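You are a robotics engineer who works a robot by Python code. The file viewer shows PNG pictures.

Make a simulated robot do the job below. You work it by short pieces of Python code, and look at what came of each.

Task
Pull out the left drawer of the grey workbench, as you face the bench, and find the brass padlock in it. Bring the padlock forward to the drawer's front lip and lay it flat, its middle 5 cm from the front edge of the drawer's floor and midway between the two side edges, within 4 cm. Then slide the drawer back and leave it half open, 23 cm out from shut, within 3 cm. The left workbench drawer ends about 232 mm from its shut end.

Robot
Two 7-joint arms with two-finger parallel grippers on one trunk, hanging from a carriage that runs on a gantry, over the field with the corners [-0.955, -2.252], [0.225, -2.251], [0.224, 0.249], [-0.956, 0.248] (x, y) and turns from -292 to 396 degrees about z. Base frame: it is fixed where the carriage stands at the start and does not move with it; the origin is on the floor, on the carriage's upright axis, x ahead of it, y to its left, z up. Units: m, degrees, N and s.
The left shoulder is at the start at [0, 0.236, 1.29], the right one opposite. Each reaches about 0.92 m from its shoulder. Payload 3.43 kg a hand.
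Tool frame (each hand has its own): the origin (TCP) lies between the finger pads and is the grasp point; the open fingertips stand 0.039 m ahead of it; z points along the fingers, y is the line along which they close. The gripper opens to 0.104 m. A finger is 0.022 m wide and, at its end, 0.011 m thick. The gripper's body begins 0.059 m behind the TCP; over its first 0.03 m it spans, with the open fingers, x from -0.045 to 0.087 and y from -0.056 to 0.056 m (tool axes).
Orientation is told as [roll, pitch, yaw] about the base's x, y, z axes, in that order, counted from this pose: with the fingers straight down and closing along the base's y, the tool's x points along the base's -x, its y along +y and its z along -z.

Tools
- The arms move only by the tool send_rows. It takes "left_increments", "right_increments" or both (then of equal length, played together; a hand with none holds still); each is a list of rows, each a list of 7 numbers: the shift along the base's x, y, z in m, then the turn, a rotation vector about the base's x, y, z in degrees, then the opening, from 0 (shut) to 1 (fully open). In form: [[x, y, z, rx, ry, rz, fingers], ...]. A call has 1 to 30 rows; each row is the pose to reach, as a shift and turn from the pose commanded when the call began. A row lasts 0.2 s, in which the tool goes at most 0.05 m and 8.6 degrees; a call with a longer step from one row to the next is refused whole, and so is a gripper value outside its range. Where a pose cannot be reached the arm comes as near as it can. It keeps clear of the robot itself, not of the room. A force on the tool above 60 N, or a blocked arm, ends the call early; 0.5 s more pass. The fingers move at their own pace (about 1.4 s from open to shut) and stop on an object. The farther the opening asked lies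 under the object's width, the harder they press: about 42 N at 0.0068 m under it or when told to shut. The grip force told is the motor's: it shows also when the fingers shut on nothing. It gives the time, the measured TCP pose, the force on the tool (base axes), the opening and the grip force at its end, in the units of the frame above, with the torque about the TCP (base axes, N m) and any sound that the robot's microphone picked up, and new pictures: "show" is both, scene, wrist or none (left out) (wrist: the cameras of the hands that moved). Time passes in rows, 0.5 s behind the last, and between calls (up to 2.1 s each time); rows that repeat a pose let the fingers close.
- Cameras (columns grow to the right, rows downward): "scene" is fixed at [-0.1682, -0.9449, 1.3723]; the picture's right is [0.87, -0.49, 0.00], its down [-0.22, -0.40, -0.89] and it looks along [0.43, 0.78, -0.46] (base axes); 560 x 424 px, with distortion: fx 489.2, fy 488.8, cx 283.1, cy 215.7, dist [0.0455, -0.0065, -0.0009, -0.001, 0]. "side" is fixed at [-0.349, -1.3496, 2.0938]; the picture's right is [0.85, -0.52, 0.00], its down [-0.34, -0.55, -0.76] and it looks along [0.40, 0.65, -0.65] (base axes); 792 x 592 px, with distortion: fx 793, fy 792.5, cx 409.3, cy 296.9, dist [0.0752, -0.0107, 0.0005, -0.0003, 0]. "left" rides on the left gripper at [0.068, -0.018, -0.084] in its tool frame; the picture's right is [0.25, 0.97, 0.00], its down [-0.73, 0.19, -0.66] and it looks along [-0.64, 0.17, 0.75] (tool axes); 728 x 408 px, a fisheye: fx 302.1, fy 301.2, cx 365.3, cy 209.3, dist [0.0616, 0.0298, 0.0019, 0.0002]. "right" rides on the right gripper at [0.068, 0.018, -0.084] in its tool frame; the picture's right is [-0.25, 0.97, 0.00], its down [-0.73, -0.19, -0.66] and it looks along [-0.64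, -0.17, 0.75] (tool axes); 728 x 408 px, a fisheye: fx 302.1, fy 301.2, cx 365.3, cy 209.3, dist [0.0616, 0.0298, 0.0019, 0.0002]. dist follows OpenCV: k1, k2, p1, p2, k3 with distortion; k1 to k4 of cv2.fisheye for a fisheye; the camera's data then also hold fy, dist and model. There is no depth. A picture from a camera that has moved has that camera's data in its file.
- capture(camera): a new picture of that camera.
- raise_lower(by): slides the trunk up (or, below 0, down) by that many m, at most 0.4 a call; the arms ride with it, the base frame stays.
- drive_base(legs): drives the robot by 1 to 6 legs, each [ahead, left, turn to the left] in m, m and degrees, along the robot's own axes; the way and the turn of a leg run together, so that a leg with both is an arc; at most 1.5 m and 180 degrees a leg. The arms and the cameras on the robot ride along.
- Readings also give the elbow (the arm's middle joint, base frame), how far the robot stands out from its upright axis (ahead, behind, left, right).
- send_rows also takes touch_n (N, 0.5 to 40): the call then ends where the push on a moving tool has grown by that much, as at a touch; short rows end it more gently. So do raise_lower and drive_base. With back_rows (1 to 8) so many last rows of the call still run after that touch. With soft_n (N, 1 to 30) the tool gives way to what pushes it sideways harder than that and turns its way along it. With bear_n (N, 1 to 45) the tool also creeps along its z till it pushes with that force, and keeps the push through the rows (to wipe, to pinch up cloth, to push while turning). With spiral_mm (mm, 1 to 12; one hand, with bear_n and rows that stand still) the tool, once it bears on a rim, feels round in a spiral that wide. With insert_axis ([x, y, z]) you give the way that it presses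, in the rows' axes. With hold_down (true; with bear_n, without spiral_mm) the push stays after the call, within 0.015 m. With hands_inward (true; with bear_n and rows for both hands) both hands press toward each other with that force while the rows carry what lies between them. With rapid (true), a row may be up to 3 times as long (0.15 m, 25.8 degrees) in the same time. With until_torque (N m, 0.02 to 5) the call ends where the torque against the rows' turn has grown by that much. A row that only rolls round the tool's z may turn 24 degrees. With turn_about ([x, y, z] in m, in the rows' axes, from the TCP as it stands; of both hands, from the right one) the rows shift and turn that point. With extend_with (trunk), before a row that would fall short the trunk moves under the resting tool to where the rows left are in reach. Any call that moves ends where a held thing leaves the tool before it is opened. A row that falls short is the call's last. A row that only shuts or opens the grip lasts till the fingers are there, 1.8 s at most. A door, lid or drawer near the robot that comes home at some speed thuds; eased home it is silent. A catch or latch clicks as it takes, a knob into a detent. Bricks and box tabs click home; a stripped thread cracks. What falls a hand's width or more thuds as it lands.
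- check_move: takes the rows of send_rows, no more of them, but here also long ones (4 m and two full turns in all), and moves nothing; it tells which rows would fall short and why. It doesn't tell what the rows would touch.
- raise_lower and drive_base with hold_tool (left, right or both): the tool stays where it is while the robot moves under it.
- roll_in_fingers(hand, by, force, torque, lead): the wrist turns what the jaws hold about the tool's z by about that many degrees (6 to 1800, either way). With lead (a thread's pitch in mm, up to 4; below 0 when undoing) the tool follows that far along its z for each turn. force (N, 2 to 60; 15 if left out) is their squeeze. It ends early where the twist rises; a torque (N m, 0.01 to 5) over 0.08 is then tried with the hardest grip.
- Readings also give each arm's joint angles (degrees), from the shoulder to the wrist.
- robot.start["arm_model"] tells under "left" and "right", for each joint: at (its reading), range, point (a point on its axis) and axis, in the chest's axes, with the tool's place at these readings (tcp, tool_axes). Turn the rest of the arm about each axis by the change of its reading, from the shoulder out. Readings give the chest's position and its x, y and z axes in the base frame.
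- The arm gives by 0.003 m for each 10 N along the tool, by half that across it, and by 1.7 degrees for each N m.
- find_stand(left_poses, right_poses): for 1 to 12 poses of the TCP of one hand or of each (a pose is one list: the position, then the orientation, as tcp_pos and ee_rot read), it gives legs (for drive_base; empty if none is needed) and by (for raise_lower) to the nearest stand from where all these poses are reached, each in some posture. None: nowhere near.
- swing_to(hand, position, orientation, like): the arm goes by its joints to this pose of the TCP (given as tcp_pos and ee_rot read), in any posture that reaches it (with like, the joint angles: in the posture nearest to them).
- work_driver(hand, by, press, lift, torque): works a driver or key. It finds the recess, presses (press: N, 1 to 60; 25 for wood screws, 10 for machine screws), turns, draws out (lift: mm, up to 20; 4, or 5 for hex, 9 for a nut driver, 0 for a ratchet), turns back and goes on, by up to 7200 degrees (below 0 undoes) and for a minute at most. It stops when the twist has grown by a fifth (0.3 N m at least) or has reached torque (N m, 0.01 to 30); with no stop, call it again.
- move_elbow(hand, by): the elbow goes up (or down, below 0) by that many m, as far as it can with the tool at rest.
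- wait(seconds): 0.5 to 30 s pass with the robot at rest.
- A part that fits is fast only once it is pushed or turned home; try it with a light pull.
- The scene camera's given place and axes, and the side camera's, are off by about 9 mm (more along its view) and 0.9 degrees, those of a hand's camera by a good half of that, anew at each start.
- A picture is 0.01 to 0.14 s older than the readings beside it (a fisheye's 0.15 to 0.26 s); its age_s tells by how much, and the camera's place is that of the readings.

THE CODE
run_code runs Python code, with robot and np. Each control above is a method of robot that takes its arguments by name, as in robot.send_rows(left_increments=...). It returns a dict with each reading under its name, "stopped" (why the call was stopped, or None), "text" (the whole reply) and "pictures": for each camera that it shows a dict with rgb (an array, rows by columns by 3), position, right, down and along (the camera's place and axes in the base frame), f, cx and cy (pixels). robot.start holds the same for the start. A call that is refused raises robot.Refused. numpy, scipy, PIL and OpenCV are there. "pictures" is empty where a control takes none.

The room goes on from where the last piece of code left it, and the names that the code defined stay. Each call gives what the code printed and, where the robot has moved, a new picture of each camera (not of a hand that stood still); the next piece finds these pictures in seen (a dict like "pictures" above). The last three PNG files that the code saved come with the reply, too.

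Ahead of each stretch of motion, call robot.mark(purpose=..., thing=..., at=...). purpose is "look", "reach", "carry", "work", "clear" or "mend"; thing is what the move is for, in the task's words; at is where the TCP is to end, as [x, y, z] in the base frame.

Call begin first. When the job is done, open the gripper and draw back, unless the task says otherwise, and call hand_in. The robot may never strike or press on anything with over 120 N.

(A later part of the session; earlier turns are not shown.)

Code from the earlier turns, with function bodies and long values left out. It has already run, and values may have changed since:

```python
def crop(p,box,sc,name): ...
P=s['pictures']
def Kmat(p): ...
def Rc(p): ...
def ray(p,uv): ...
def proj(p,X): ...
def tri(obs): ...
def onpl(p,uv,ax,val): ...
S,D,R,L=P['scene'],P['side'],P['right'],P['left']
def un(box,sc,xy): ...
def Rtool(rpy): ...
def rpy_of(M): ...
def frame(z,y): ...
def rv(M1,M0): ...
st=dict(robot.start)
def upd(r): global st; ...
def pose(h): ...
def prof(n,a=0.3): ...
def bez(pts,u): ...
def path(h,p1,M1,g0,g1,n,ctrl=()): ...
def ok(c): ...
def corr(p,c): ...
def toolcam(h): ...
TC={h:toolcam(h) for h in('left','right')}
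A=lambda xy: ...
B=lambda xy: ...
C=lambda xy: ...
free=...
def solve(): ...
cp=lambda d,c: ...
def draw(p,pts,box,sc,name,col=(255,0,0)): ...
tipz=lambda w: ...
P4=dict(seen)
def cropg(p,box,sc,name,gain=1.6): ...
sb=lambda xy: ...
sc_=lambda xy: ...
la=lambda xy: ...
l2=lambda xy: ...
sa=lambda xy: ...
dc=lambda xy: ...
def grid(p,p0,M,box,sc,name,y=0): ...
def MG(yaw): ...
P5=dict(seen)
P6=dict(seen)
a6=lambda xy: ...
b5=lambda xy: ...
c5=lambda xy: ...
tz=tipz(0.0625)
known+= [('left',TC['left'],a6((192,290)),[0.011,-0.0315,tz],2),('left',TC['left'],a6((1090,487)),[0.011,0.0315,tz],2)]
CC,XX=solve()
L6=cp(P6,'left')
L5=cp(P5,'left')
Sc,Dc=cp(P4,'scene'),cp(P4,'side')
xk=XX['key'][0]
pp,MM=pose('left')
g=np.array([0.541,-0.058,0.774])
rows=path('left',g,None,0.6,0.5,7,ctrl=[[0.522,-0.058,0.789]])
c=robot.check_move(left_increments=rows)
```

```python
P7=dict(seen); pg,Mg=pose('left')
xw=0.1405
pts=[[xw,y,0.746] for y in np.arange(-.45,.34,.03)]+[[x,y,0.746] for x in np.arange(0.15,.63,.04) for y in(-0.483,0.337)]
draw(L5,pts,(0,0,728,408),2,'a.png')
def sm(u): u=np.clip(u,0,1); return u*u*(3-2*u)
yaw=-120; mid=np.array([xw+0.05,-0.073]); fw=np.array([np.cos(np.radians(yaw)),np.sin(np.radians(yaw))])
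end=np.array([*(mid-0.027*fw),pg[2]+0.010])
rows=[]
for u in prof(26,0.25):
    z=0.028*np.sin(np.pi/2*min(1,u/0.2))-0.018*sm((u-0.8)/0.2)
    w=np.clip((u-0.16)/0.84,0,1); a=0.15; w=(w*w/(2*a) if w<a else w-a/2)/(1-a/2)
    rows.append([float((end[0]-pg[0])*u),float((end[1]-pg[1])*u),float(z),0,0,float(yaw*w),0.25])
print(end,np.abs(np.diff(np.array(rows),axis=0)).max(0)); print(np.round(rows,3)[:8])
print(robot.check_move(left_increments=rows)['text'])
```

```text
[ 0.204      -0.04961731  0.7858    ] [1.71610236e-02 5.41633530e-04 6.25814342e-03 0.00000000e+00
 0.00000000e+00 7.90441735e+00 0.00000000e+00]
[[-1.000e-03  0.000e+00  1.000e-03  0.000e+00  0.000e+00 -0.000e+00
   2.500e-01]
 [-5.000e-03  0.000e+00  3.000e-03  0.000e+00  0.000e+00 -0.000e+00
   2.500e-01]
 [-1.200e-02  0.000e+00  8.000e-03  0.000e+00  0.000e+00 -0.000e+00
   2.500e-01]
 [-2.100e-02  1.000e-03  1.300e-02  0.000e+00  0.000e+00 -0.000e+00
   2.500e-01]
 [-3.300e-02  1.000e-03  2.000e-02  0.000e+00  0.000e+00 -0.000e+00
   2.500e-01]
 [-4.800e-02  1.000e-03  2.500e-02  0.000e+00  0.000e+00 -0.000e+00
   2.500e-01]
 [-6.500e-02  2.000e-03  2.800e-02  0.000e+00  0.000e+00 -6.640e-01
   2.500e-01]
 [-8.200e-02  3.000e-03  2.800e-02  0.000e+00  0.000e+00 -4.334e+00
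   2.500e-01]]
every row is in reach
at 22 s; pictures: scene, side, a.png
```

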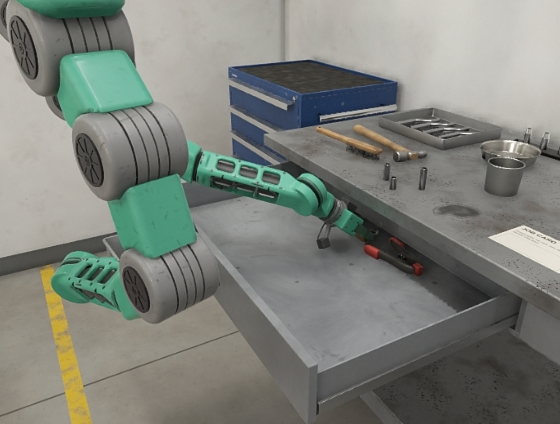

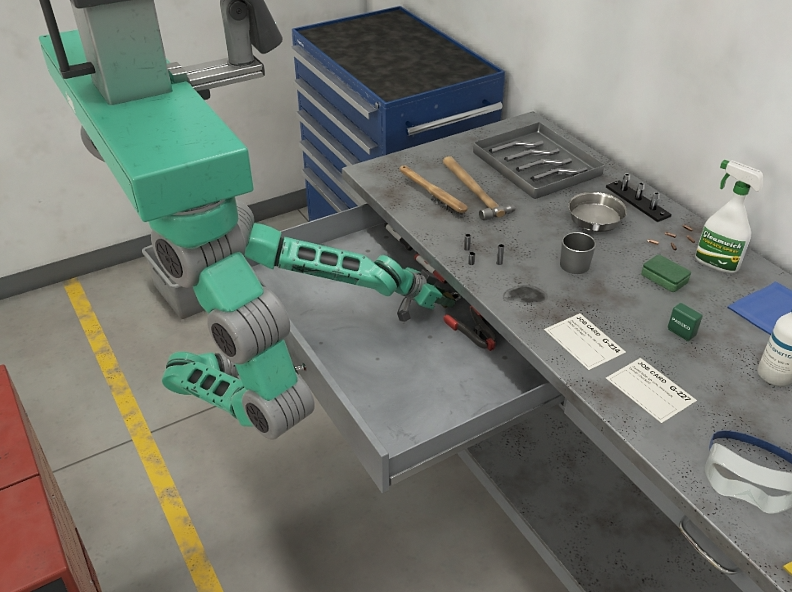

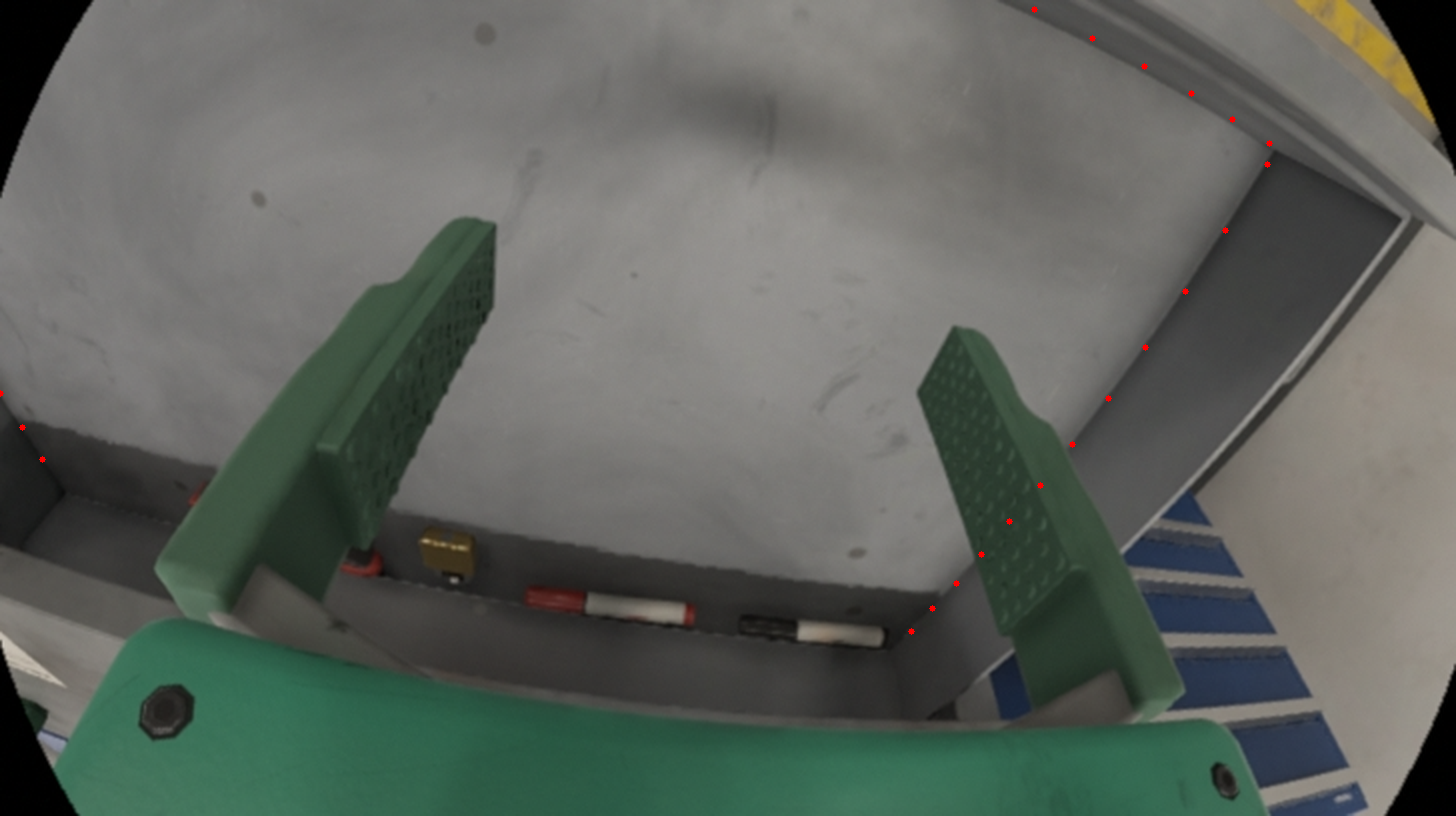

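```python
xw=0.143; mid=np.array([xw+0.05,-0.073])
end=np.array([*(mid-0.027*fw),pg[2]+0.010])
for r,u in zip(rows,prof(26,0.25)):
    r[0]=float((end[0]-pg[0])*u); r[1]=float((end[1]-pg[1])*u)
robot.mark(purpose='carry',thing='brass padlock',at=[float(end[0]),float(end[1]),float(pg[2])])
upd(robot.send_rows(left_increments=rows));
```

```text
time_s: 28.1
left_tcp_pos: [0.2067, -0.048, 0.7841]
left_ee_rot: [0.2, -51.0, -120.0]
left_force: [-0.8, 0.4, -1.5]
left_moment: [0.01, -0.05, 0.02]
left_opening: 0.0398
left_finger_force: 41.9
left_joint angles: [-20.1, -21.5, 42.1, 63.1, 88.1, -114.5, -63.2]
left_elbow: [-0.0565, 0.2248, 0.9962]
right_tcp_pos: [0.0763, -0.0723, 0.7983]
right_ee_rot: [-75.4, -0.2, 89.8]
right_force: [1.9, -2.3, 7.8]
right_moment: [0.11, 0.0, -0.16]
right_opening: 0.0117
right_finger_force: 42.6
right_joint angles: [-105.0, -45.8, 13.2, 102.5, -28.7, -122.3, 66.0]
right_elbow: [-0.0441, -0.4005, 1.0171]
left joints allow a turn about the tool's z of: [110.0, -250.0]
trunk travel left (down, up): [-0.303, 0.337]
robot x, y, heading: [-0.0892, 0.0023, -0.0]
stands out: [0.445, 0.137, 0.328, 0.476]
chest position: [-0.0883, -0.0001, 1.2868]
chest axes: [[1.0, 0.0, 0.0002], [0.0, 1.0, -0.0003], [-0.0002, 0.0003, 1.0]]
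at 28 s; pictures: scene, left, side
```

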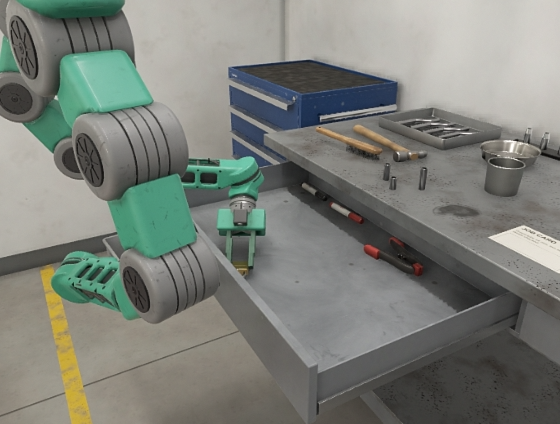

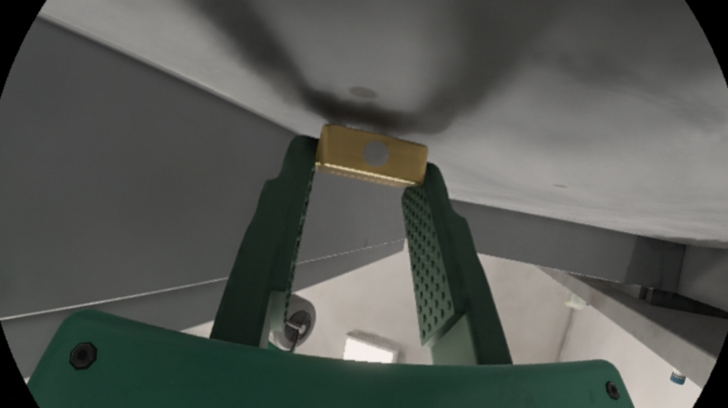

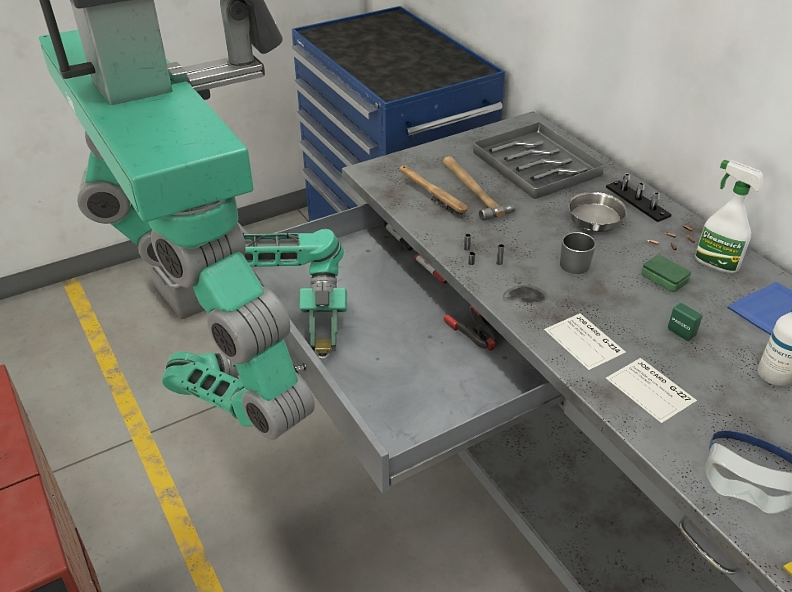

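```python
P8=dict(seen); L8=cp(P8,'left')
print('front edge',onpl(L8,(40,15),2,0.746),onpl(L8,(200,87),2,0.746),onpl(L8,(290,130),2,0.746))
rows=[[0,0,-z,0,0,0,0.25] for z in(0.004,0.007,0.009,0.0105,0.012,0.0135)]
upd(robot.send_rows(left_increments=rows,touch_n=3));
```

```text
front edge [0.1346 0.0363 0.746 ] [ 0.1338 -0.0262  0.746 ] [ 0.133  -0.0958  0.746 ]
time_s: 29.9
left_tcp_pos: [0.2079, -0.0494, 0.7758]
left_ee_rot: [0.3, -51.2, -120.0]
left_force: [0.5, -0.1, 0.5]
left_moment: [-0.04, 0.01, 0.03]
left_opening: 0.0398
left_finger_force: 42.4
left_joint angles: [-20.3, -20.5, 40.9, 62.1, 87.4, -113.1, -64.8]
left_elbow: [-0.0564, 0.2266, 0.9963]
right_tcp_pos: [0.0763, -0.0723, 0.7984]
right_ee_rot: [-75.4, -0.2, 89.8]
right_force: [-1.3, 0.5, 1.3]
right_moment: [0.01, 0.0, -0.03]
right_opening: 0.0117
right_finger_force: 42.1
right_joint angles: [-104.9, -46.0, 13.2, 102.6, -28.7, -122.2, 65.9]
right_elbow: [-0.0441, -0.4005, 1.0171]
left joints allow a turn about the tool's z of: [110.0, -250.0]
trunk travel left (down, up): [-0.3, 0.34]
robot x, y, heading: [-0.0892, 0.0023, -0.0]
stands out: [0.445, 0.134, 0.328, 0.476]
chest position: [-0.0884, -0.0005, 1.2872]
chest axes: [[1.0, 0.0, 0.0], [0.0, 1.0, 0.0001], [0.0, -0.0001, 1.0]]
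stopped in row 6 (left hand): the force on the tool changed by as much as was asked; the commanded pose now lies on the row's line, as far along as the tool got
at 30 s; pictures: scene, left, side
```

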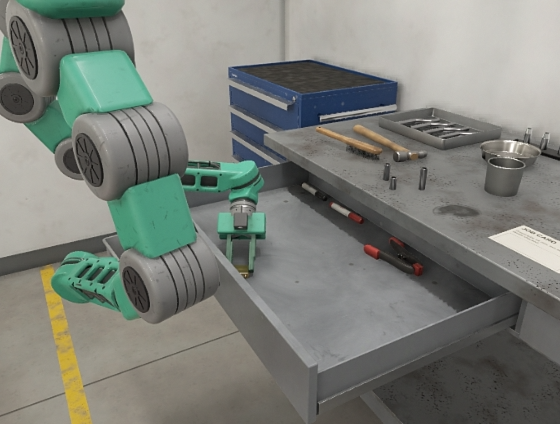

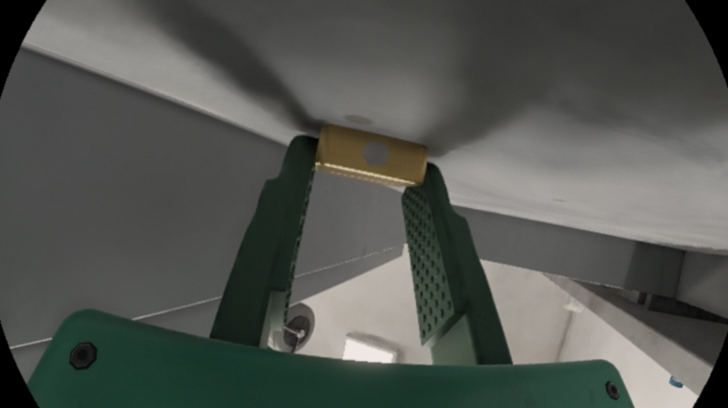

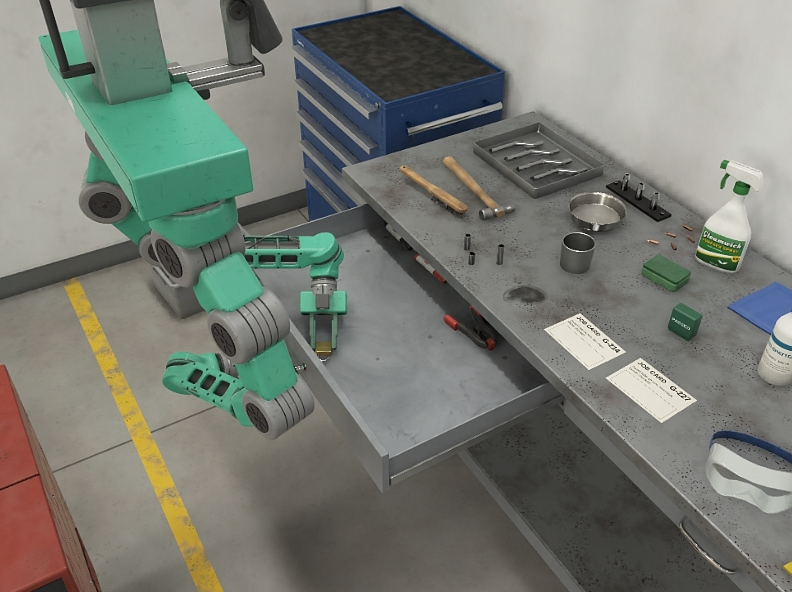

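```python
p0,M0=pose('left')
up=np.array([0.27,0.10,0.96]); Mup=Rtool([0,0,-62]); r=rv(Mup,M0)
rows=[[0,0,0,0,0,0,0.52]]
for u in prof(17,0.25):
    w=np.clip((u-0.08)/0.92,0,1)
    rows.append([*map(float,bez([p0,p0-0.10*M0[:,2]+[0,0,0.02],up],u)-p0),*map(float,r*w),float(0.52+0.48*sm((u-0.45)/0.55))])
print(np.linalg.norm(np.diff(np.array(rows)[:,3:6],axis=0),axis=1).max())
c=robot.check_move(left_increments=rows);print(c['text'])
robot.mark(purpose='clear',thing='brass padlock',at=up.tolist())
if ok(c): upd(robot.send_rows(left_increments=rows))
```

```text
6.451089028617929
every row is in reach
time_s: 34.2
left_tcp_pos: [0.2681, 0.0994, 0.9596]
left_ee_rot: [-0.3, 0.1, -62.1]
left_force: [-1.0, 0.1, 0.3]
left_moment: [-0.01, 0.01, -0.03]
left_opening: 0.1032
left_finger_force: 0.0
left_joint angles: [-20.7, -42.6, 81.3, 73.8, 60.5, -148.2, 19.0]
left_elbow: [-0.0671, 0.2303, 1.0689]
right_tcp_pos: [0.0763, -0.0723, 0.7984]
right_ee_rot: [-75.4, -0.2, 89.8]
right_force: [1.2, -0.6, 0.0]
right_moment: [0.01, 0.01, 0.0]
right_opening: 0.0117
right_finger_force: 42.0
right_joint angles: [-104.9, -45.9, 13.2, 102.6, -28.8, -122.1, 65.9]
right_elbow: [-0.0441, -0.4005, 1.0171]
left joints allow a turn about the tool's z of: [200.0, -160.0]
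trunk travel left (down, up): [-0.3, 0.34]
robot x, y, heading: [-0.0892, 0.0023, -0.0]
stands out: [0.421, 0.19, 0.349, 0.476]
chest position: [-0.0885, -0.0006, 1.2873]
chest axes: [[1.0, 0.0, 0.0], [0.0, 1.0, 0.0], [0.0, 0.0, 1.0]]
at 34 s; pictures: scene, left, side
```

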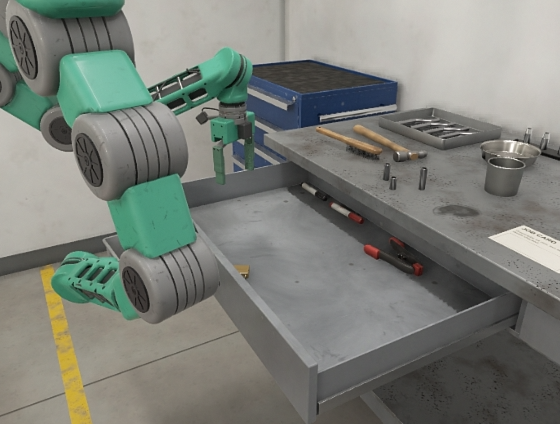

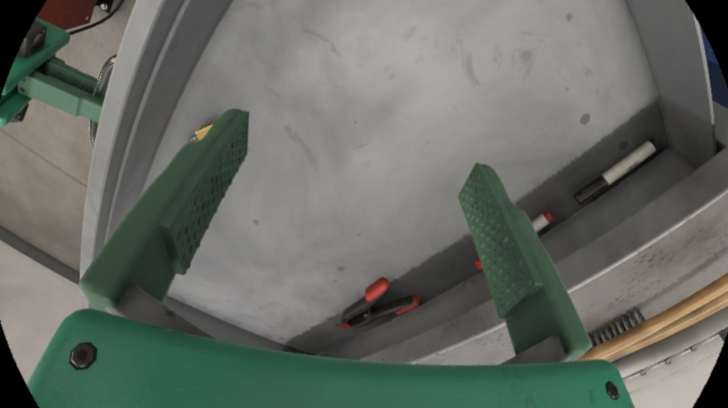

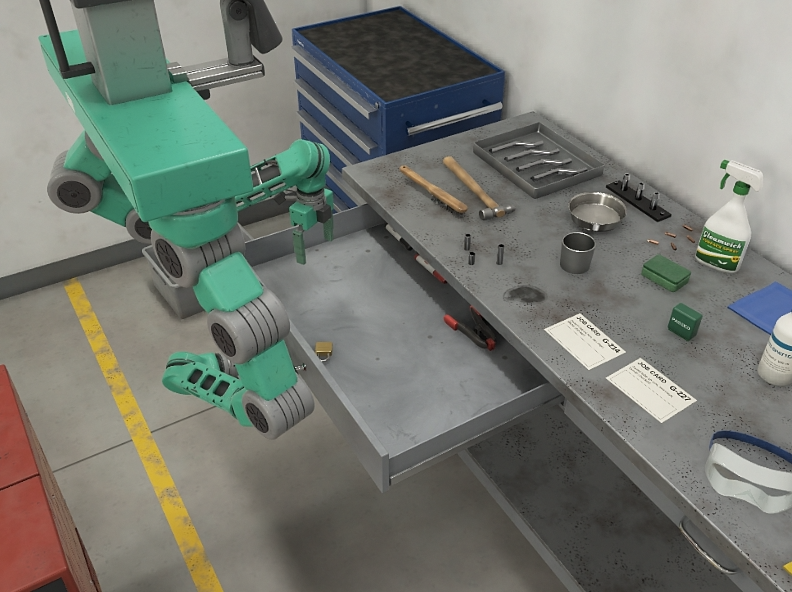

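```python
P9=dict(seen)
m=onpl(Dc,(323.5,351),2,0.754); print('padlock middle',m,'from front edge',m[0]-xw,'off centre',m[1]+0.073)
tgt=np.array(st['right_tcp_pos']); tgt[0]=0.536-0.231
rows=[[float((tgt[0]-st['right_tcp_pos'][0])*u),0,0,0,0,0,0] for u in prof(20,0.35)]
c=robot.check_move(right_increments=rows);print(c['text'])
if ok(c) and np.hypot(m[0]-xw-0.05,m[1]+0.073)<0.02:
    robot.mark(purpose='work',thing='left drawer of the workbench',at=tgt.tolist())
    upd(robot.send_rows(right_increments=rows,soft_n=12))
```

```text
padlock middle [ 0.1973 -0.0717  0.754 ] from front edge 0.054300000000000015 off centre 0.0012999999999999956
every row is in reach
time_s: 38.6
left_tcp_pos: [0.268, 0.0998, 0.9592]
left_ee_rot: [-0.3, 0.1, -62.1]
left_force: [0.1, -0.8, 0.7]
left_moment: [0.01, -0.02, -0.04]
left_opening: 0.1032
left_finger_force: 0.1
left_joint angles: [-20.7, -42.4, 81.2, 73.7, 60.4, -148.1, 18.9]
left_elbow: [-0.0671, 0.2258, 1.0633]
right_tcp_pos: [0.303, -0.0739, 0.7991]
right_ee_rot: [-75.4, -0.2, 90.2]
right_force: [-5.3, -2.1, 1.5]
right_moment: [0.1, -0.02, 0.17]
right_opening: 0.0117
right_finger_force: 41.7
right_joint angles: [-41.3, -34.4, 15.4, 93.8, -73.4, -46.1, 18.7]
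right_elbow: [-0.1701, -0.3089, 0.9918]
right joints allow a turn about the tool's z of: [150.0, -200.0]
trunk travel left (down, up): [-0.3, 0.34]
robot x, y, heading: [-0.0892, 0.0023, -0.0]
stands out: [0.421, 0.19, 0.349, 0.384]
chest position: [-0.0891, 0.0007, 1.2864]
chest axes: [[1.0, 0.0, -0.0007], [0.0, 1.0, -0.0003], [0.0007, 0.0003, 1.0]]
at 39 s; pictures: scene, right, side
```

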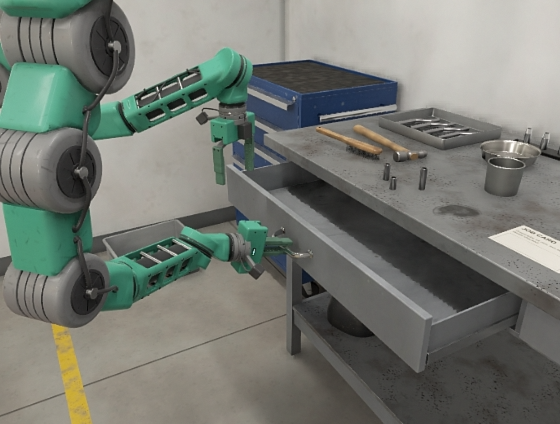

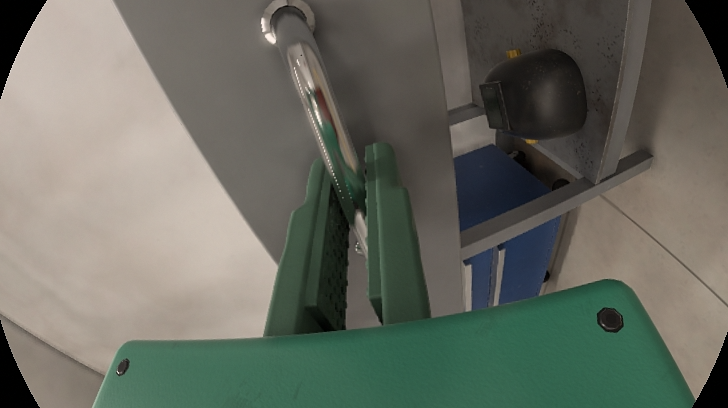

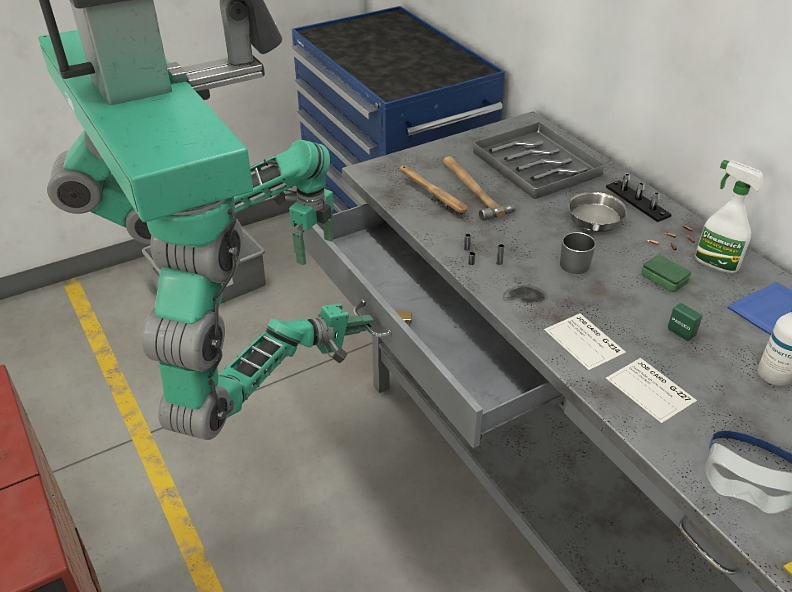

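```python
p0,M0=pose('right')
back=p0-0.115*M0[:,2]
rows=[[0,0,0,0,0,0,0.4]]+[[*map(float,(back-p0)*u),0,0,0,float(0.4+0.6*sm((u-0.1)/0.7))] for u in prof(7)]
c=robot.check_move(right_increments=rows);print(c['text'])
robot.mark(purpose='clear',thing='handle of the left drawer',at=back.tolist())
if ok(c): upd(robot.send_rows(right_increments=rows))
PF={k:robot.capture(camera=k)['pictures'][k] for k in('scene','side','left')}
cropg(PF['side'],(340,280,590,460),5,'a.png',1.4)
cropg(PF['scene'],(270,220,550,390),4.5,'b.png',1.4)
cropg(PF['left'],(0,0,728,408),1.8,'c.png',1.3)
```

```text
every row is in reach
time_s: 42.2
left_tcp_pos: [0.2696, 0.1003, 0.9602]
left_ee_rot: [-0.3, 0.1, -62.1]
left_force: [0.2, 1.3, 0.0]
left_moment: [0.01, -0.01, 0.0]
left_opening: 0.1032
left_finger_force: 0.1
left_joint angles: [-20.7, -42.4, 81.2, 73.7, 60.4, -148.1, 18.9]
left_elbow: [-0.0671, 0.2258, 1.0633]
right_tcp_pos: [0.194, -0.0742, 0.8277]
right_ee_rot: [-75.3, -0.4, 90.0]
right_force: [-0.2, 0.3, -0.2]
right_moment: [0.05, -0.01, 0.05]
right_opening: 0.104
right_finger_force: 0.0
right_joint angles: [-65.1, -47.8, 15.7, 106.2, -60.9, -73.7, 31.4]
right_elbow: [-0.158, -0.3938, 1.02]
right joints allow a turn about the tool's z of: [140.0, -210.0]
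trunk travel left (down, up): [-0.3, 0.34]
robot x, y, heading: [-0.0892, 0.0023, -0.0]
stands out: [0.422, 0.189, 0.349, 0.469]
chest position: [-0.0878, 0.0008, 1.2857]
chest axes: [[1.0, 0.0, 0.0], [0.0, 1.0, 0.0], [0.0, 0.0, 1.0]]
at 42 s; pictures: scene, right, side, a.png, b.png, c.png
```

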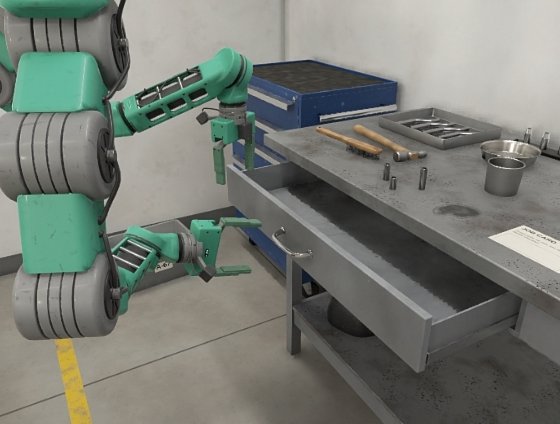

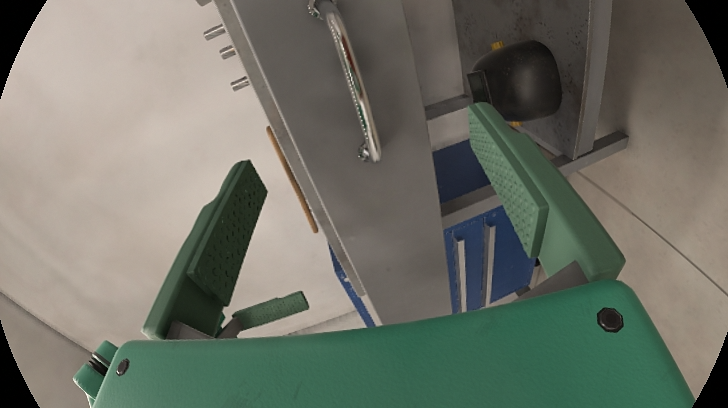

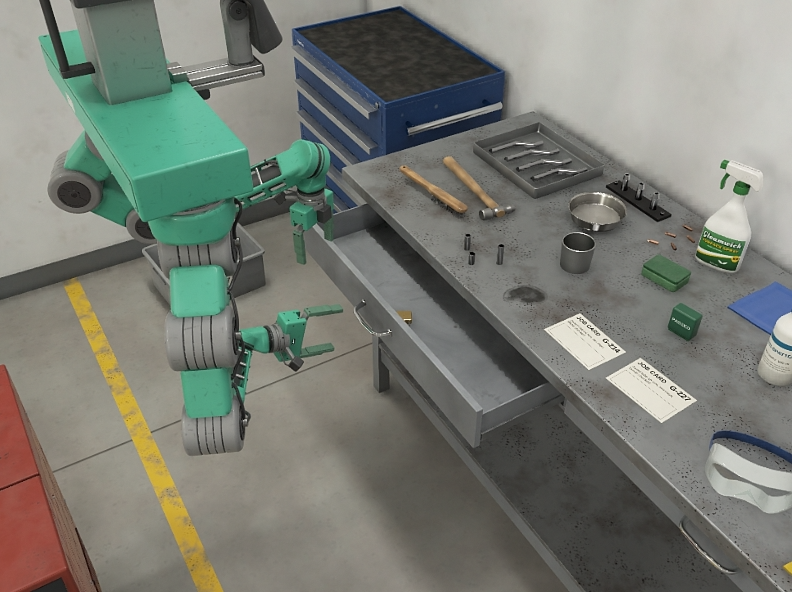

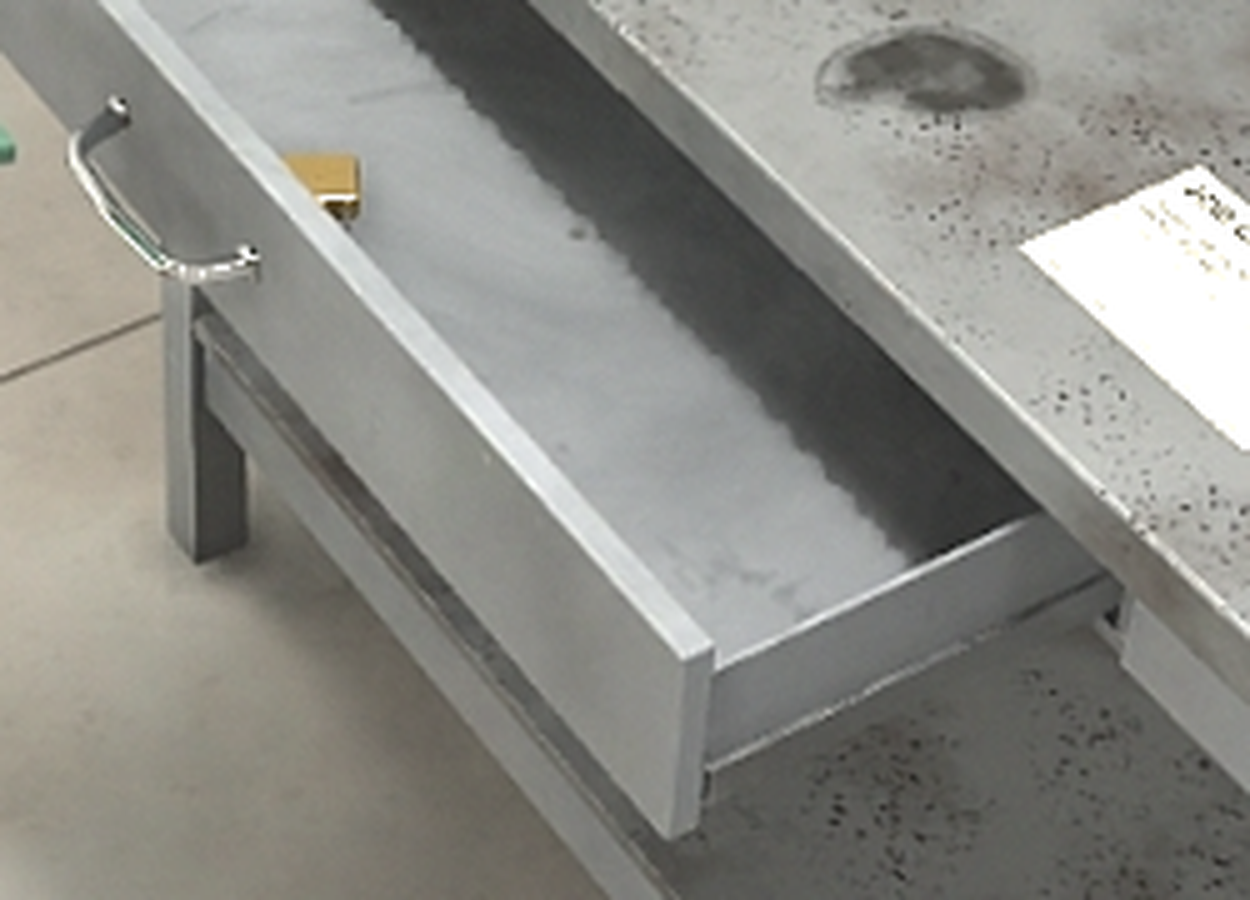

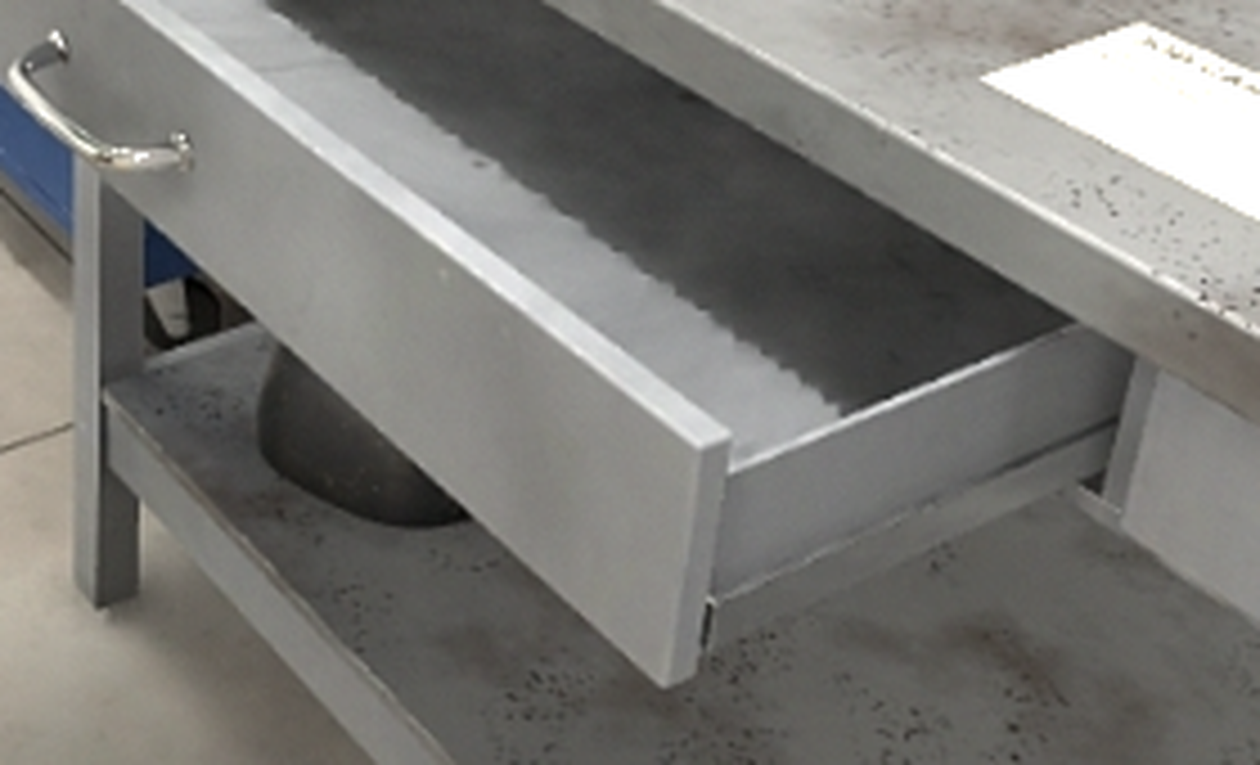

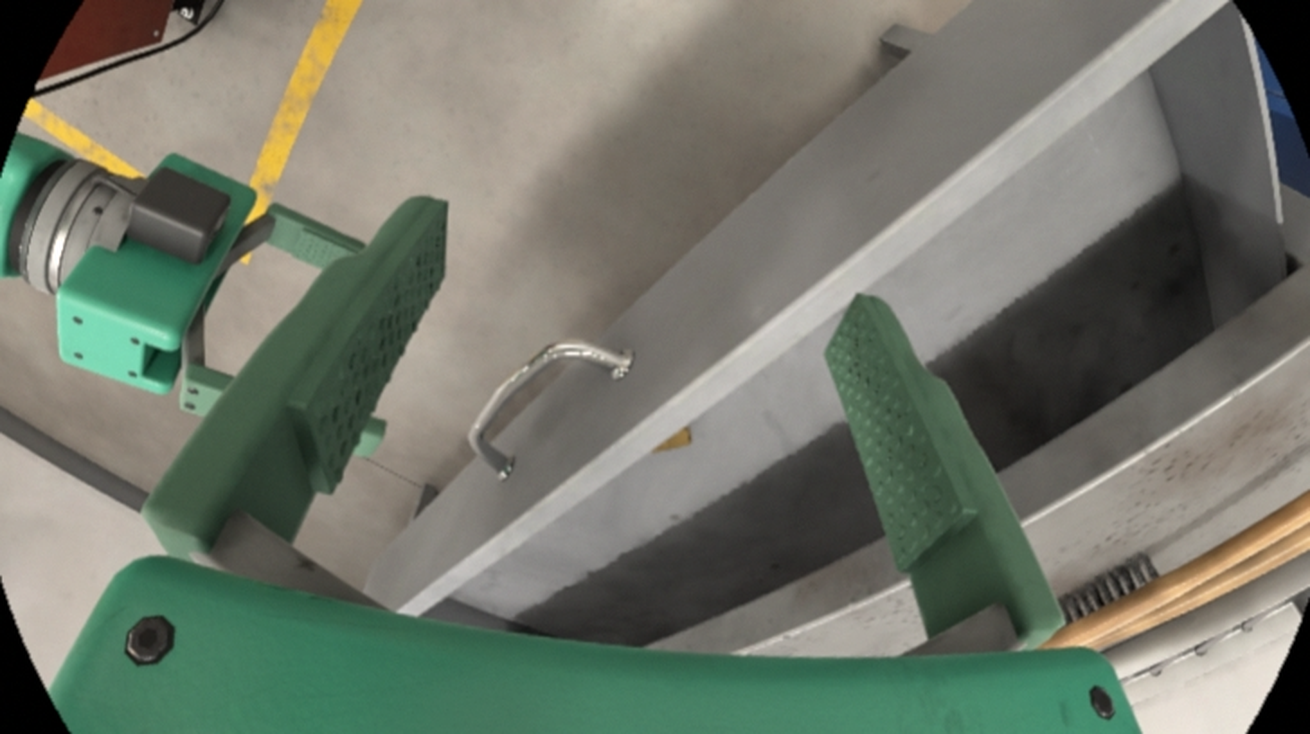

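```python
fa=lambda xy:un((340,280),5,xy); fb=lambda xy:un((270,220),4.5,xy); fc=lambda xy:un((0,0),1.8,xy)
LF=cp(PF,'left')
hr,e=tri([(Sc,fb((180,150))),(Dc,fa((248,262))),(LF,fc((507,468)))]); hl,e2=tri([(Sc,fb((58,47))),(Dc,fa((118,111))),(LF,fc((622,363)))])
out=((XX['fr'][0]-hr[0])+(XX['fl'][0]-hl[0]))/2; print(hr,e,hl,e2,'out',out)
k,e=tri([(Dc,fa((358,155))),(LF,fc((690,442)))]); m=k[:2]-0.02*np.array([0.866,-0.5])+0.03*fw
print(k,e,'middle from front edge',m[0]-(xw+0.460-out),'off centre',m[1]+0.073)
```

```text
[ 0.3432 -0.1351  0.7991] [0.0008, 0.0004, 0.0007] [ 0.3427 -0.0065  0.7984] [0.0009, 0.0006, 0.0012] out 0.2358960526207575
[ 0.4514 -0.0582  0.7589] [0.0018, 0.0018] middle from front edge 0.05197605262075755 off centre -0.0011807621135331708
at 42 s; pictures: none, as the robot has not moved
```

Request:
hand_in()

```text
Handed in.
```

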